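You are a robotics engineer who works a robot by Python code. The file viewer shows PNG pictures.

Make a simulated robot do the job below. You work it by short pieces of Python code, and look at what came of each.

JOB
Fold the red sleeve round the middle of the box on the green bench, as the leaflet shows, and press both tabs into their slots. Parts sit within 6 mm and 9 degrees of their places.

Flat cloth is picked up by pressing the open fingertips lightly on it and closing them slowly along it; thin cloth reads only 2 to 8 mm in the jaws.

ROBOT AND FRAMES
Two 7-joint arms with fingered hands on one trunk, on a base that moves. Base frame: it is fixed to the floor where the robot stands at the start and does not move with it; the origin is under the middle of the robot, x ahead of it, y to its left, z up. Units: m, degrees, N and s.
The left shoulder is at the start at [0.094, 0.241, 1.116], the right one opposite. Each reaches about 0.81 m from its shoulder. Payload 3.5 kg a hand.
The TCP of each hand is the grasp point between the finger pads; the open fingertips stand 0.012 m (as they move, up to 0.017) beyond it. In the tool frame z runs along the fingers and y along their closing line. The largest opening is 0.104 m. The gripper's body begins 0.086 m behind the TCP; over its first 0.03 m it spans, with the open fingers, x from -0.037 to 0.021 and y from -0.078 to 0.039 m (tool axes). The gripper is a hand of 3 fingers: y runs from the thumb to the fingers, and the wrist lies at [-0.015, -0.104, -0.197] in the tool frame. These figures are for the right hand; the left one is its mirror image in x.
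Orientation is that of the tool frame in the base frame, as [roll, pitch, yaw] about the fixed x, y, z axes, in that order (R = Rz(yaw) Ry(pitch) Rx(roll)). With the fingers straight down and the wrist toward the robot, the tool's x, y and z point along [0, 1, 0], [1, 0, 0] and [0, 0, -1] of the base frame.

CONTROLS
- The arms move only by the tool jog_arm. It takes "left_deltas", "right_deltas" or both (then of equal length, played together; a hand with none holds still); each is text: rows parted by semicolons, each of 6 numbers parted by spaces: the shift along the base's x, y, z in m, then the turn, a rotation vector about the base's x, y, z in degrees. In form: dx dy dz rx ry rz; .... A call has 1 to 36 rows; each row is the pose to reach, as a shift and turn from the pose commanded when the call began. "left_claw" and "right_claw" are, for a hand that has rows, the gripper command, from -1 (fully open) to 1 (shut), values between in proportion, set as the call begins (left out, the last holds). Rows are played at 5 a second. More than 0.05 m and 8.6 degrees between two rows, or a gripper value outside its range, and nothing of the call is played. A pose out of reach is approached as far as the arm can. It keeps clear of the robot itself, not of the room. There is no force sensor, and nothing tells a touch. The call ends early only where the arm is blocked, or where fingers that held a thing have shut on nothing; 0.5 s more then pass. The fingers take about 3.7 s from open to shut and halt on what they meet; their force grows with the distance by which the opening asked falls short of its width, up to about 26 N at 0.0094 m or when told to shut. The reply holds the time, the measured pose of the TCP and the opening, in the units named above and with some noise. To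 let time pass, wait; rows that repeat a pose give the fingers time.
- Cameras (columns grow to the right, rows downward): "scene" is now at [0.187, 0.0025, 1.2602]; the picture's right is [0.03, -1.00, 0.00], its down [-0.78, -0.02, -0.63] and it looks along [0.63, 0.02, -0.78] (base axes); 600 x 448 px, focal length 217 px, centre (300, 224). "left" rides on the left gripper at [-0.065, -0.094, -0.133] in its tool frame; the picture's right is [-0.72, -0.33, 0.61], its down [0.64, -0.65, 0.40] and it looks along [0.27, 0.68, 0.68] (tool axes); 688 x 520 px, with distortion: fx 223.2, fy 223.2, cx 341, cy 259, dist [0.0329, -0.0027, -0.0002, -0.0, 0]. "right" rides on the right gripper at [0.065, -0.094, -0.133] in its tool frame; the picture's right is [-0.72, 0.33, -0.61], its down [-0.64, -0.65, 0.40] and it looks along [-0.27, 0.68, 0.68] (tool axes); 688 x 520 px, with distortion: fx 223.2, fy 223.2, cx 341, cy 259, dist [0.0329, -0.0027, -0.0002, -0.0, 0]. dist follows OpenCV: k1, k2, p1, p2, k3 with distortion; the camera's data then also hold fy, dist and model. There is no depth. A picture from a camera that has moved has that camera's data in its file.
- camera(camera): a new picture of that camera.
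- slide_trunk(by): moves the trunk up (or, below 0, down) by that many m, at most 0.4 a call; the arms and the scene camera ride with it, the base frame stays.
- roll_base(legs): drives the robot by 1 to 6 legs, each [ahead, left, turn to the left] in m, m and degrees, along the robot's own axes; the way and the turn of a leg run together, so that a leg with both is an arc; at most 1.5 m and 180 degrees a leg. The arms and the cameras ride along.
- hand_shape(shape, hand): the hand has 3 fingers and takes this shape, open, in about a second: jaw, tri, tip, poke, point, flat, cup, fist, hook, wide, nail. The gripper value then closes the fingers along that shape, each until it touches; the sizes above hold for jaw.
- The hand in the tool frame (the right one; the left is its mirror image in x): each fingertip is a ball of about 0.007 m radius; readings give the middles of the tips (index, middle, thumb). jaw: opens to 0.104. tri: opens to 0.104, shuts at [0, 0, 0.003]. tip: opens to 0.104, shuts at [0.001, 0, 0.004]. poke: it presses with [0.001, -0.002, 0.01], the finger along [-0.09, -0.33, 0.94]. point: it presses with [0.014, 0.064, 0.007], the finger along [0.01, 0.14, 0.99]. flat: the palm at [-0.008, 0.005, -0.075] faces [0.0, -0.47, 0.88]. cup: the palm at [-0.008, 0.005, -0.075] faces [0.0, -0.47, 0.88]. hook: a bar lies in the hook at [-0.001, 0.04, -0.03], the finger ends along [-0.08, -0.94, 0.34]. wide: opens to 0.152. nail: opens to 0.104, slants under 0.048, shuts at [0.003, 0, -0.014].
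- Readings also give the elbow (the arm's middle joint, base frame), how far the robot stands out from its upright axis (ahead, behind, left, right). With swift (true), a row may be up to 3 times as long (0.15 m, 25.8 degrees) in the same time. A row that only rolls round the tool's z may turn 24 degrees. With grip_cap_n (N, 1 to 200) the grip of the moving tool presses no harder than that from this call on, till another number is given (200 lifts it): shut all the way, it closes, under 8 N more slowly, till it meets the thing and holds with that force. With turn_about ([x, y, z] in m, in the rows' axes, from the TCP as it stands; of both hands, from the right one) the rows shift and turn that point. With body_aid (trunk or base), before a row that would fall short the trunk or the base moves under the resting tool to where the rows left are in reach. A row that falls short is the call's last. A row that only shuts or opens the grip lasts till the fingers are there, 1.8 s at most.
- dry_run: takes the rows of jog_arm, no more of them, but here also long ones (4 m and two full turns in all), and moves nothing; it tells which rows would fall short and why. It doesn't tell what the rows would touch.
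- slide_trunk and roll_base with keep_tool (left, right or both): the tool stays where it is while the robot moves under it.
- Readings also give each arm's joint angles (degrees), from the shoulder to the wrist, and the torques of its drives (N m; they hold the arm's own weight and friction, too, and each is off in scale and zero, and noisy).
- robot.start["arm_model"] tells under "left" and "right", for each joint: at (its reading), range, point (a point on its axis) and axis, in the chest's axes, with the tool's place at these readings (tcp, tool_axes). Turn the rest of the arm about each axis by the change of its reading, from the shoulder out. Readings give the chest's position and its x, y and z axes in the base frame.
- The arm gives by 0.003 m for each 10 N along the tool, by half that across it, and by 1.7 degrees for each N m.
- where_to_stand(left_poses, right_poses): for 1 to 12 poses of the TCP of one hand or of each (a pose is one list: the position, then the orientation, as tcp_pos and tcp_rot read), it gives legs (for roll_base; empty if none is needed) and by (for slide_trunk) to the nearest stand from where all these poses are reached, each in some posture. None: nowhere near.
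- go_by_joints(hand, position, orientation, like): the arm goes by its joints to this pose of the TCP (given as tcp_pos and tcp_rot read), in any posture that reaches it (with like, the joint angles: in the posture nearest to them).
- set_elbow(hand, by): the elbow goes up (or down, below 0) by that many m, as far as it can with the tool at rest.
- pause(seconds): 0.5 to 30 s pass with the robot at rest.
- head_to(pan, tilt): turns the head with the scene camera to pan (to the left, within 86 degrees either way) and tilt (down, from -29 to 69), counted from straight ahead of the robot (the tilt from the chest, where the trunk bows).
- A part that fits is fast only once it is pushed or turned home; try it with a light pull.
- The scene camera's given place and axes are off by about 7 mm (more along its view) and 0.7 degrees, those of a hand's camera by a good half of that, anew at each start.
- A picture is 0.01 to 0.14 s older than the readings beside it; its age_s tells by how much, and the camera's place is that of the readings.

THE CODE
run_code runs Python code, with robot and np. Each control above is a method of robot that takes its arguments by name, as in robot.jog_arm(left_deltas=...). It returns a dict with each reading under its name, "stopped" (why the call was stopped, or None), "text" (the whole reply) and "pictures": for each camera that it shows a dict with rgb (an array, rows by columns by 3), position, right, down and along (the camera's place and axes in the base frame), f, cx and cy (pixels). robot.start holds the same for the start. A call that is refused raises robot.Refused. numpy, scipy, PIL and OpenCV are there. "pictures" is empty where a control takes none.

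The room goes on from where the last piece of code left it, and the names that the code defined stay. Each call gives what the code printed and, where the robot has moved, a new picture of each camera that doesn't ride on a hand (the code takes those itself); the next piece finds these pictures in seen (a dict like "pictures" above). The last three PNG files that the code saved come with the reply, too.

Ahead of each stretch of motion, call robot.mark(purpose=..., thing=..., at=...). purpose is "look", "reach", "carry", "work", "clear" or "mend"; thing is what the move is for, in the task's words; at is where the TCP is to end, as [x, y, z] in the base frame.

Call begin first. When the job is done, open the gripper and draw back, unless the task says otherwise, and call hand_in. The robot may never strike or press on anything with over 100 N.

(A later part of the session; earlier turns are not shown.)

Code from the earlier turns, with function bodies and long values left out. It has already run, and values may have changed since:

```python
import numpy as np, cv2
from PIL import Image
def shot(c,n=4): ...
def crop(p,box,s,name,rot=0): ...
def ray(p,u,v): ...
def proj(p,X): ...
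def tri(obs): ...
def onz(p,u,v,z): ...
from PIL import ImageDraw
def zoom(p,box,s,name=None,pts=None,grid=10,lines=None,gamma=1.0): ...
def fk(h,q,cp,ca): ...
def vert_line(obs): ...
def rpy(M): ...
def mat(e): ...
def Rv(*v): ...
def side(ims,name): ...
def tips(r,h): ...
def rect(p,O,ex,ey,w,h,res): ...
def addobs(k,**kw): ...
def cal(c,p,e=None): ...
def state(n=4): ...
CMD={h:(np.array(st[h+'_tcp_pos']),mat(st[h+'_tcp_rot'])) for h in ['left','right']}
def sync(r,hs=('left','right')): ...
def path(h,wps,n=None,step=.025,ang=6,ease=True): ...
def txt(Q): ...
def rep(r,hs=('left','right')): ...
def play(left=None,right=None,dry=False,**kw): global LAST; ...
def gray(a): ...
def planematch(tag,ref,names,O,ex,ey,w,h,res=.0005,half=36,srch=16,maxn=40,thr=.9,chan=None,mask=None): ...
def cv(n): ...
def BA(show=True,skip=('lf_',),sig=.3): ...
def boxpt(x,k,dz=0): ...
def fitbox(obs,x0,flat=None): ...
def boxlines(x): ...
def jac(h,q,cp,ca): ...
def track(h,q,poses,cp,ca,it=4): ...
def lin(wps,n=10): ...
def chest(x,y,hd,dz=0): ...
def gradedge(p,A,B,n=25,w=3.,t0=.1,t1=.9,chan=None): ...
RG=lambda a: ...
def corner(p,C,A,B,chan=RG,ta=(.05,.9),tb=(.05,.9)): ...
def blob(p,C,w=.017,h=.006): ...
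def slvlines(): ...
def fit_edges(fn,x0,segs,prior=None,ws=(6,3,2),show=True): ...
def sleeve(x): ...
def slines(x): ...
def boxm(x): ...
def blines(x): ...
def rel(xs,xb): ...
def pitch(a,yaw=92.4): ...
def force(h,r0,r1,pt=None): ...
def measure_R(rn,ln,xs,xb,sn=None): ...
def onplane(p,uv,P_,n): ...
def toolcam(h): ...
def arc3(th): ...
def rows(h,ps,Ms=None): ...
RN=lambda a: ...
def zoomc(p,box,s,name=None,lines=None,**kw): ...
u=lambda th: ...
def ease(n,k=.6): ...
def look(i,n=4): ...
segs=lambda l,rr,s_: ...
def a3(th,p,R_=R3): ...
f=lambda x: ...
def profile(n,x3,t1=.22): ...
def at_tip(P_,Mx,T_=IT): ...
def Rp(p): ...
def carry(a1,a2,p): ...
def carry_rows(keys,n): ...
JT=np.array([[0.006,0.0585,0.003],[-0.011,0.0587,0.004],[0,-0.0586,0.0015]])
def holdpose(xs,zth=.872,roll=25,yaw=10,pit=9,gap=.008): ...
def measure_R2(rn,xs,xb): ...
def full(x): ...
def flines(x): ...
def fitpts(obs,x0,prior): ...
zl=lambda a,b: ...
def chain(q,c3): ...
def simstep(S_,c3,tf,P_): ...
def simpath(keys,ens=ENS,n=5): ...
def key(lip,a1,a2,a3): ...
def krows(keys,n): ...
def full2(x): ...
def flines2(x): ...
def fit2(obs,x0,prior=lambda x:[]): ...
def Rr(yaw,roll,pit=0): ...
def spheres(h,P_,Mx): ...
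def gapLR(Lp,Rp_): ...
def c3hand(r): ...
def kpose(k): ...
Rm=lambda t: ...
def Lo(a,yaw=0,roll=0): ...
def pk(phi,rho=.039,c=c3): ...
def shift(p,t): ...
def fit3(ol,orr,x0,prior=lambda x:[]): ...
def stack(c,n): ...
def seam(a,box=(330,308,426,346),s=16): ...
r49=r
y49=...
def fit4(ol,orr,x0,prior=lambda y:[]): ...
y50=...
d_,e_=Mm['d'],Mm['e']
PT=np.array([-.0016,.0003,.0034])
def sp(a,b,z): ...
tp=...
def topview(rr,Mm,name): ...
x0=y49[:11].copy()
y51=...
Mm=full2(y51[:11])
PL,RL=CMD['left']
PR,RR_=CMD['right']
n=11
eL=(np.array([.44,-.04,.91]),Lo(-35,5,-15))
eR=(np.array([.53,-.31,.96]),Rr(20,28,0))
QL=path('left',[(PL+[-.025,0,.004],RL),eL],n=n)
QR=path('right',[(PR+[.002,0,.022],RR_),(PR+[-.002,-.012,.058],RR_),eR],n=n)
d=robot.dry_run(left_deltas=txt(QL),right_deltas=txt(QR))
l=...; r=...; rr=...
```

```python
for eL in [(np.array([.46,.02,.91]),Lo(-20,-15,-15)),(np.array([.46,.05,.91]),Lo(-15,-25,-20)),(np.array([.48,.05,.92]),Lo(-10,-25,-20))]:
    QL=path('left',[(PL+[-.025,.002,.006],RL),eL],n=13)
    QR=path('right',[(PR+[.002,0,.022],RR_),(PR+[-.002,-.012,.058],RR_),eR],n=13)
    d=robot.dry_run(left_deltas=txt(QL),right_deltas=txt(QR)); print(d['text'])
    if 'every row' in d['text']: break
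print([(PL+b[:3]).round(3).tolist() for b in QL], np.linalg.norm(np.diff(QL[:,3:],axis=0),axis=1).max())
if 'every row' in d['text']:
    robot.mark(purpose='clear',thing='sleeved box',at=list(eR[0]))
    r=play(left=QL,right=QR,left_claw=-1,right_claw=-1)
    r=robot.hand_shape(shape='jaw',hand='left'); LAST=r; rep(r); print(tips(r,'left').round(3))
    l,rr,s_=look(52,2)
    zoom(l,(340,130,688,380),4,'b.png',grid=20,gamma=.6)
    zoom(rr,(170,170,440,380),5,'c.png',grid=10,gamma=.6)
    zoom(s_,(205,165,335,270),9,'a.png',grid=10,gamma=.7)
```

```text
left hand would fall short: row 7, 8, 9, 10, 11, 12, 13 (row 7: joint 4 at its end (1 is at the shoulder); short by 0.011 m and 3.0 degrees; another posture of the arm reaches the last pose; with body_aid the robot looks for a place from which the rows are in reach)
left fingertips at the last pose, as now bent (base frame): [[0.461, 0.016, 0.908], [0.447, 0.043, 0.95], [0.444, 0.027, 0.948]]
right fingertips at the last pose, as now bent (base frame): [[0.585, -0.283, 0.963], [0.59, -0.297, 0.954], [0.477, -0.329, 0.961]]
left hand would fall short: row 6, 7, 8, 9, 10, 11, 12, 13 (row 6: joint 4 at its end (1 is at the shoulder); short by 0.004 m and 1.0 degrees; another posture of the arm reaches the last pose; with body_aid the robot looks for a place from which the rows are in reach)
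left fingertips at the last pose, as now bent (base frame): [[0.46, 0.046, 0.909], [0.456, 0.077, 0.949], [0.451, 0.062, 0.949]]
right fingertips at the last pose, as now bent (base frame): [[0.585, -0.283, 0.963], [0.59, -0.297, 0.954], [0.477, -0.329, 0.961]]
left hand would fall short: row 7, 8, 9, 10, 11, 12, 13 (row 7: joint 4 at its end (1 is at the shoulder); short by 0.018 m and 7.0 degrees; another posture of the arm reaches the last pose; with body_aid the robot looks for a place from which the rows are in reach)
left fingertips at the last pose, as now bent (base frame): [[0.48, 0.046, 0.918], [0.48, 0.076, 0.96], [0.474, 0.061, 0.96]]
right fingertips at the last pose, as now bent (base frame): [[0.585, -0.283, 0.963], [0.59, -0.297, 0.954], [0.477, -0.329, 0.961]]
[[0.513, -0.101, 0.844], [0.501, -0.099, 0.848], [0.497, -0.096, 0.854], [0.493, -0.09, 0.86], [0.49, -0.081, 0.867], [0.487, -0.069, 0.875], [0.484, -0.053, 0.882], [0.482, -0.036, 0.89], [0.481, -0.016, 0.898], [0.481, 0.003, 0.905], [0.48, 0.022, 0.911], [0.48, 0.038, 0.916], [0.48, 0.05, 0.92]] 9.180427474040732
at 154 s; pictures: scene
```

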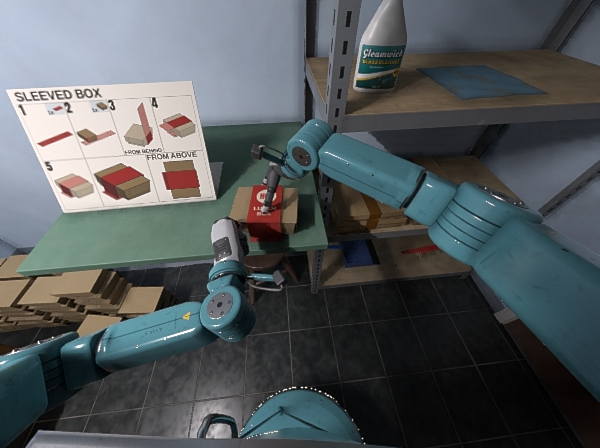

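```python
QR=path('right',[(PR+[.002,0,.022],RR_),(PR+[-.002,-.012,.058],RR_),eR],n=11)
for eL in [(np.array([.42,-.12,.845]),Lo(-36,22,-15)),(np.array([.435,-.13,.845]),Lo(-38,24,-15)),(np.array([.45,-.12,.845]),RL)]:
    QL=path('left',[(PL+[-.025,0,.001],RL),eL],n=11)
    d=robot.dry_run(left_deltas=txt(QL),right_deltas=txt(QR)); print(d['text'])
    if 'every row' in d['text']: break
if 'every row' in d['text']:
    robot.mark(purpose='clear',thing='sleeved box',at=list(eR[0]))
    r=play(left=QL,right=QR,left_claw=-1,right_claw=-1)
    r=robot.hand_shape(shape='jaw',hand='left'); LAST=r; rep(r); print(tips(r,'left').round(3))
    l,rr,s_=look(52,2)
    zoom(l,(330,190,560,350),6,'b.png',grid=10,gamma=.6)
    zoom(rr,(150,170,420,380),5,'c.png',grid=10,gamma=.6)
    zoom(s_,(205,165,335,270),9,'a.png',grid=10,gamma=.7)
```

```text
left hand would fall short: row 9, 10, 11 (row 9: the arm would meet the robot's body; short by 0.009 m and 2.0 degrees; the last pose is in reach with the trunk moved by 0.05 m; with body_aid the robot looks for a place from which the rows are in reach)
left fingertips at the last pose, as now bent (base frame): [[0.423, -0.122, 0.844], [0.385, -0.115, 0.878], [0.394, -0.129, 0.877]]
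right fingertips at the last pose, as now bent (base frame): [[0.585, -0.283, 0.963], [0.59, -0.297, 0.954], [0.477, -0.328, 0.96]]
left hand would fall short: row 10, 11 (row 10: the arm would meet the robot's body; short by 0.011 m and 2.0 degrees; the last pose is in reach with the trunk moved by 0.05 m; with body_aid the robot looks for a place from which the rows are in reach)
left fingertips at the last pose, as now bent (base frame): [[0.438, -0.132, 0.844], [0.399, -0.127, 0.877], [0.408, -0.14, 0.876]]
right fingertips at the last pose, as now bent (base frame): [[0.585, -0.283, 0.963], [0.59, -0.297, 0.954], [0.476, -0.328, 0.962]]
every row is in reach
left fingertips at the last pose, as now bent (base frame): [[0.453, -0.122, 0.845], [0.41, -0.115, 0.872], [0.419, -0.128, 0.873]]
right fingertips at the last pose, as now bent (base frame): [[0.585, -0.283, 0.963], [0.59, -0.297, 0.954], [0.476, -0.328, 0.962]]
t 160.2 stopped None base [0.0203, -0.2591, 0.1] chest [0.0964, -0.257, 1.1204]
left [0.4482, -0.1214, 0.8452] [135.0, 19.9, 109.8] w 0.0 err mm [-1.8 -1.4  0.2]
  q [22.5, 29.9, -71.5, 133.4, -64.5, -98.2, 94.1] tau [3.52, 0.53, 3.08, 5.88, -1.0, 0.3, 0.04] elbow [0.1758, 0.1104, 0.8484] tips [[-0.0017, 0.0009, 0.0037], [0.0087, -0.0038, -0.0476], [-0.0052, -0.002, -0.0404]]
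right [0.5311, -0.308, 0.9626] [179.4, -27.8, 110.1] w 0.0966 err mm [1.1 2.  2.6]
  q [83.2, 42.1, -64.3, 115.7, 68.7, -63.9, 59.9] tau [11.49, 0.38, 6.26, 0.79, -0.18, 0.68, -0.03] elbow [0.3461, -0.6826, 1.0531] tips [[0.0064, 0.0584, 0.0026], [-0.0106, 0.0588, 0.0036], [0.0006, -0.0593, 0.001]]
t 161.6 stopped None base [0.0203, -0.2591, 0.1] chest [0.0963, -0.2572, 1.1204]
left [0.4483, -0.1216, 0.8451] [135.0, 19.9, 109.8] w 0.0945 err mm [-1.7 -1.6  0.1]
  q [22.5, 29.9, -71.5, 133.3, -64.5, -98.3, 94.1] tau [3.88, 0.5, 3.16, 6.39, -1.07, 0.34, 0.03] elbow [0.1758, 0.1104, 0.8484] tips [[-0.0066, 0.0535, 0.0034], [0.0102, 0.053, 0.004], [0.0002, -0.0563, 0.0018]]
right [0.5311, -0.3079, 0.9624] [179.5, -27.8, 110.0] w 0.0966 err mm [1.1 2.1 2.4]
  q [83.2, 42.0, -64.4, 115.6, 68.8, -63.9, 59.9] tau [11.64, 0.55, 5.84, 0.66, -0.22, 0.7, 0.01] elbow [0.3461, -0.6826, 1.0531] tips [[0.0064, 0.0584, 0.0026], [-0.0106, 0.0588, 0.0036], [0.0006, -0.0593, 0.001]]
[[ 0.484 -0.102  0.881]
 [ 0.479 -0.088  0.874]
 [ 0.417 -0.148  0.806]]
at 166 s; pictures: scene, b.png, c.png, a.png
```

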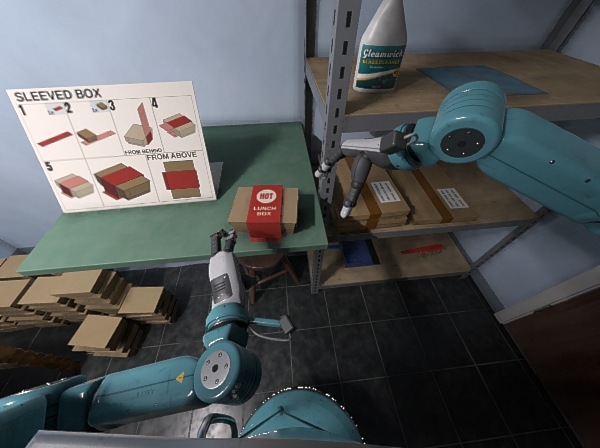

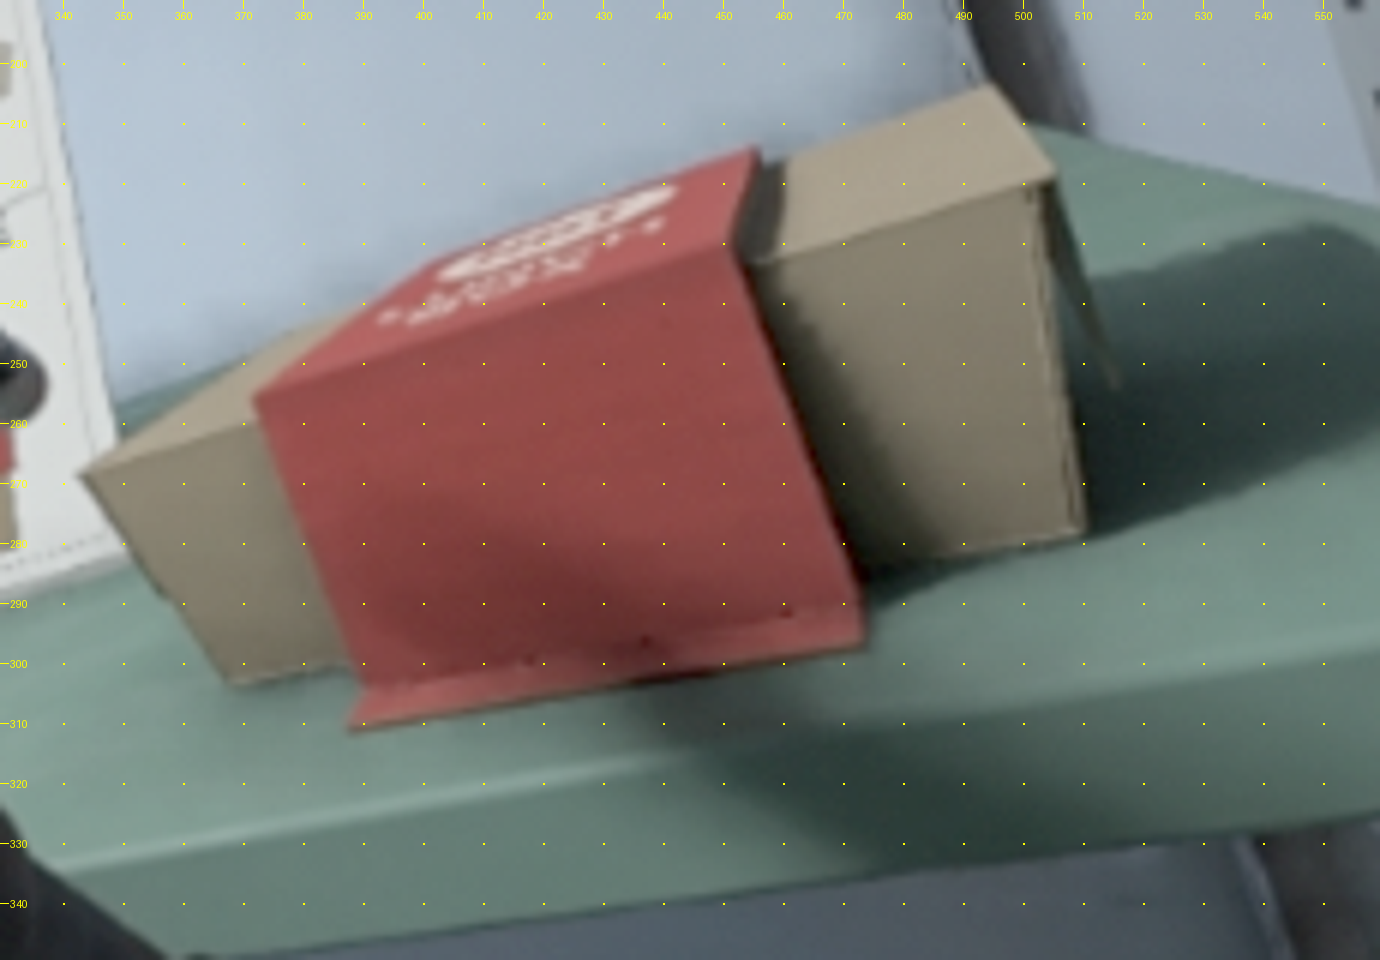

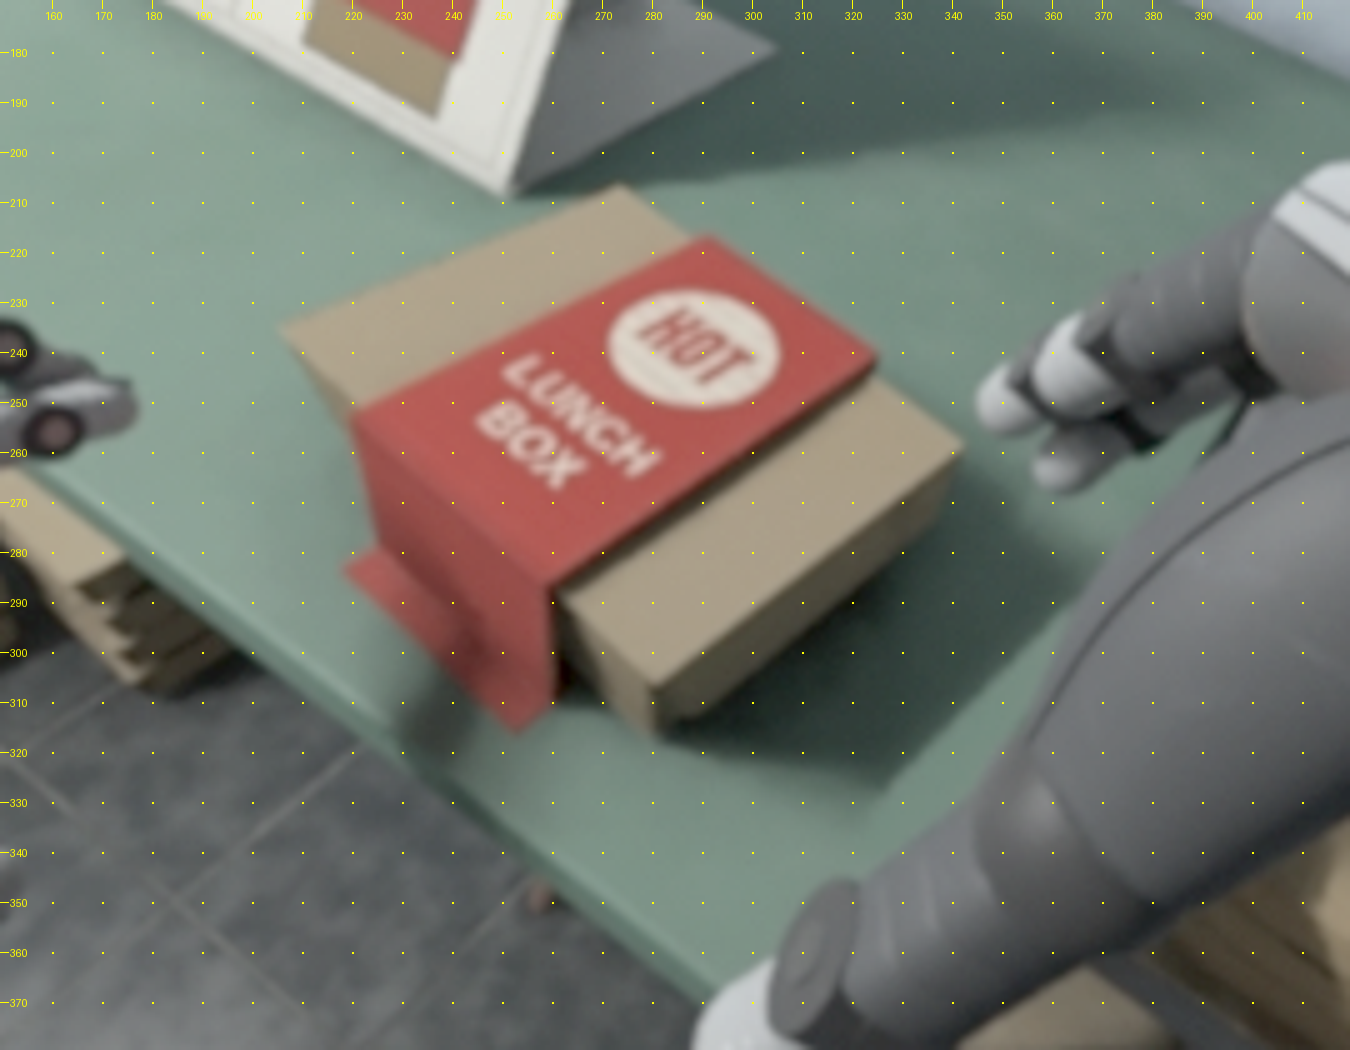

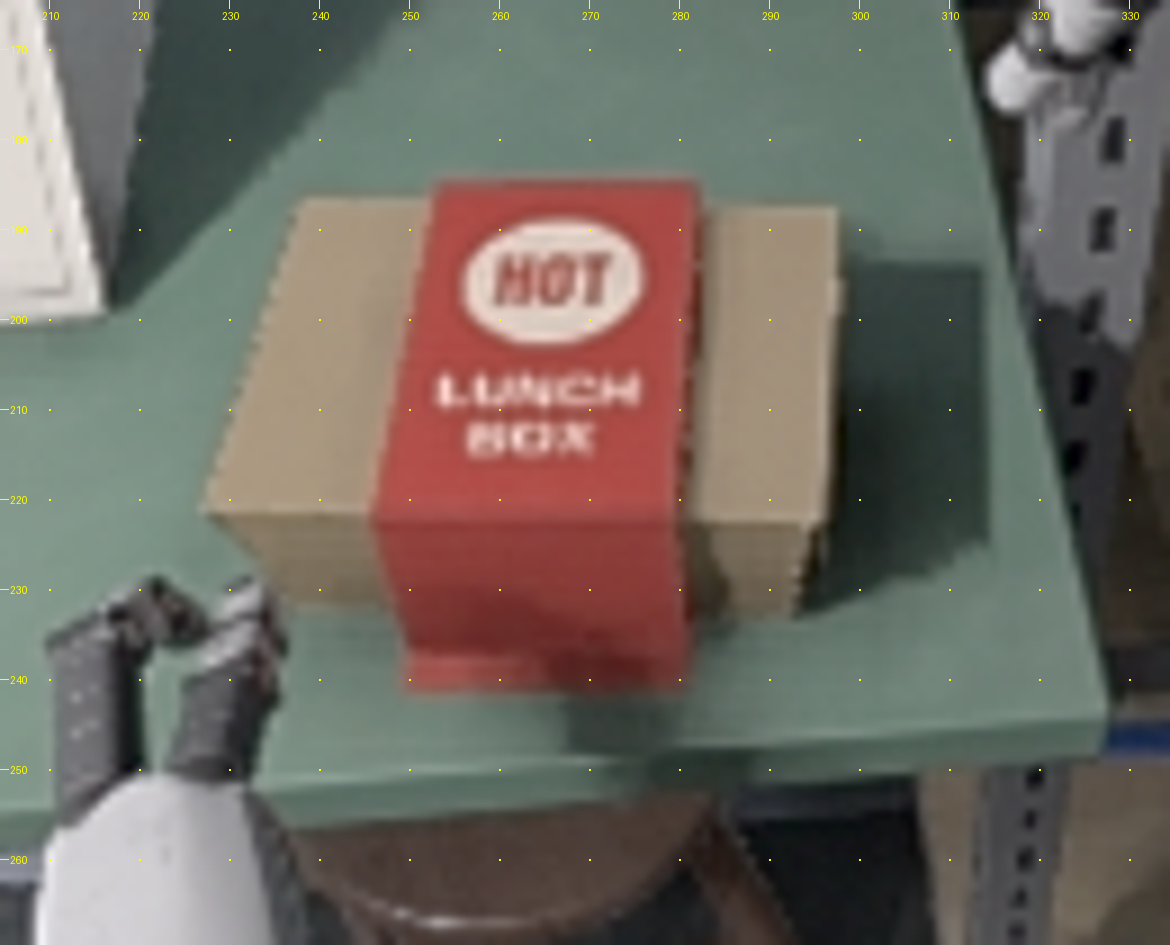

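```python
y52=fit3([('c2R',(455.7,213.5)),('c3R',(451,230.7)),('c3L',(371.3,255.7)),('fR',(473.5,290.3)),('nR',(474,296.5)),('FR',(494.7,203)),('NR',(505.3,217.8)),('NL',(342,268.3)),('nL',(387,310.5)),('fL',(390,304.7))],
 [('c3L',(219.5,252.5)),('c3R',(258,286.5)),('NL',(204.5,235.3)),('FL',(273.3,205.7)),('c2L',(291.3,215.7)),('c2R',(325.3,240.5)),('nL',(217.3,283.5)),('nR',(253,316.5)),('NR',(280,306.7)),('FR',(342.7,258.3))],y51)
l,rr,s_=look(53,1)
side([zoom(cv(k),(290,190,530,330),3.5,grid=10,gamma=.6) for k in ['L52','L53']],'a.png')
print(np.abs(cv('L52')['rgb'][200:315,350:520].astype(float)-l['rgb'][200:315,350:520]).mean())
print(robot.dry_run(left_deltas='0 0 0 0 0 0')['text'])
for q in ['-0.02 0.09 -0.01 0 0 0','-0.03 0.07 -0.02 0 0 0','0 0.1 0 0 0 0']: print(q,robot.dry_run(left_deltas=q)['text'])
```

```text
[ 0.5  0.  -0.  -0.5  0.3  0.6 -0.7 -0.3 -0.3 -0.1  0.2 -0.   0.  -0.3 -0.3  0.3  0.6  0.3  0.   0.3 -0.5  0.3  0.5  0.3 -0.1 -0.3  0.3  1.  -0.1  0.3  0.3
 -0.6  0.1  0.  -0.4 -0.2  0.2 -0.4 -0.4 -0.1  0.5  0.1  0.1 -0.1  0.2]
[ 0.5215 -0.156   2.0676  0.2542 90.3362 89.2819 86.7053 -0.7776  1.6269 -2.255   0.1255  0.5424 -0.5521  0.912 ]
{'n': [0.5215, -0.156, 0.8033], 's': [0.5357, -0.1555, 0.8034], 'c1': [0.6714, -0.1506, 0.804], 'c2': [0.6708, -0.1506, 0.861], 'c3': [0.5357, -0.1555, 0.8613], 'f': [0.5323, -0.1556, 0.8046], 'bc': [0.6024, -0.1514, 0.8575]}
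1.7374936061381074
every row is in reach
left fingertips at the last pose, as now bent (base frame): [[0.488, -0.099, 0.884], [0.483, -0.084, 0.878], [0.416, -0.148, 0.805]]
-0.02 0.09 -0.01 0 0 0 every row is in reach
left fingertips at the last pose, as now bent (base frame): [[0.468, -0.009, 0.874], [0.463, 0.006, 0.868], [0.396, -0.058, 0.795]]
-0.03 0.07 -0.02 0 0 0 every row is in reach
left fingertips at the last pose, as now bent (base frame): [[0.458, -0.029, 0.864], [0.453, -0.014, 0.858], [0.386, -0.078, 0.785]]
0 0.1 0 0 0 0 every row is in reach
left fingertips at the last pose, as now bent (base frame): [[0.488, 0.001, 0.884], [0.483, 0.016, 0.878], [0.416, -0.048, 0.805]]
at 171 s; pictures: scene, a.png
```

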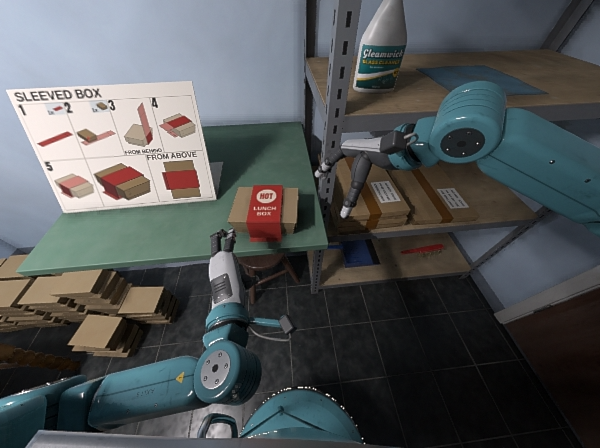

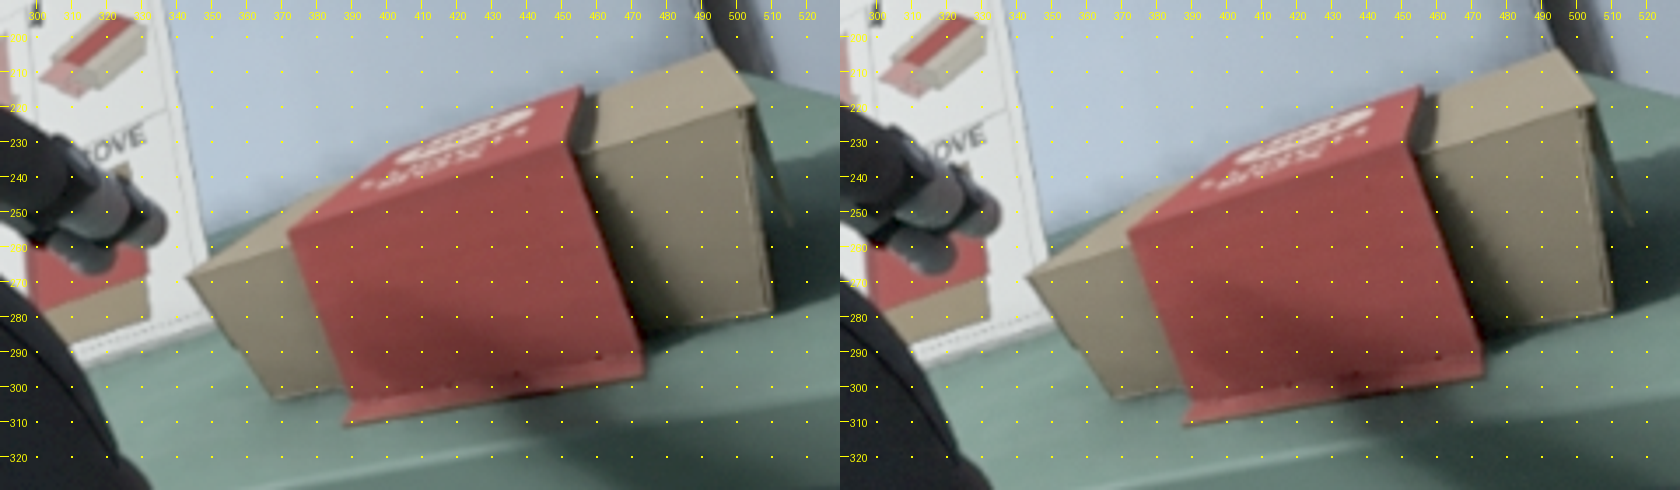

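```python
PL,RL=CMD['left']; e=PL+[-.03,.07,-.02]
robot.mark(purpose='clear',thing='sleeved box',at=list(e))
r=play(left=path('left',[(e,RL)],n=5))
l,rr,s_=look(54,1)
zoom(rr,(100,60,420,380),3.5,'c.png',grid=0,gamma=.6)
```

```text
t 173.5 stopped None base [0.0203, -0.2591, 0.1] chest [0.0957, -0.2585, 1.1203]
left [0.4187, -0.052, 0.8247] [135.0, 20.0, 109.8] w 0.0976 err mm [-1.3 -2.  -0.3]
  q [15.5, 46.5, -71.5, 138.1, -66.0, -95.6, 107.0] tau [1.97, 2.57, 3.12, 6.16, -1.22, -0.04, 0.0] elbow [0.1403, 0.1834, 0.8877] tips [[-0.007, 0.059, 0.0027], [0.0112, 0.0592, 0.0043], [0.0, -0.0588, 0.0011]]
at 176 s; pictures: scene, c.png
```

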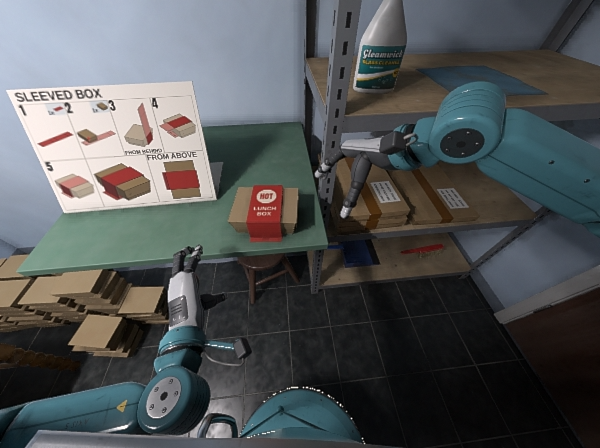

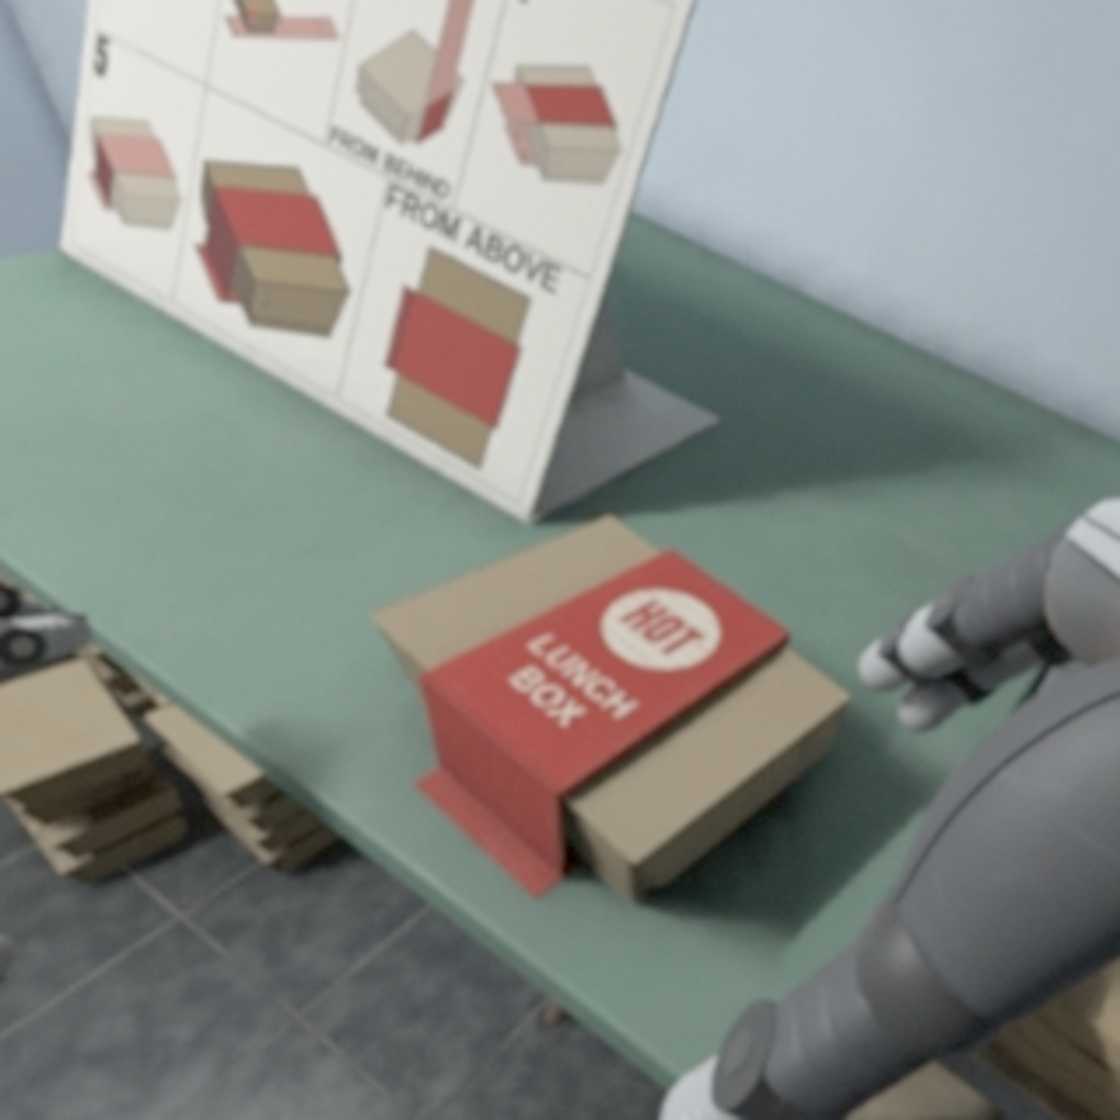

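Request:
hand_in()

```text
Handed in.
```

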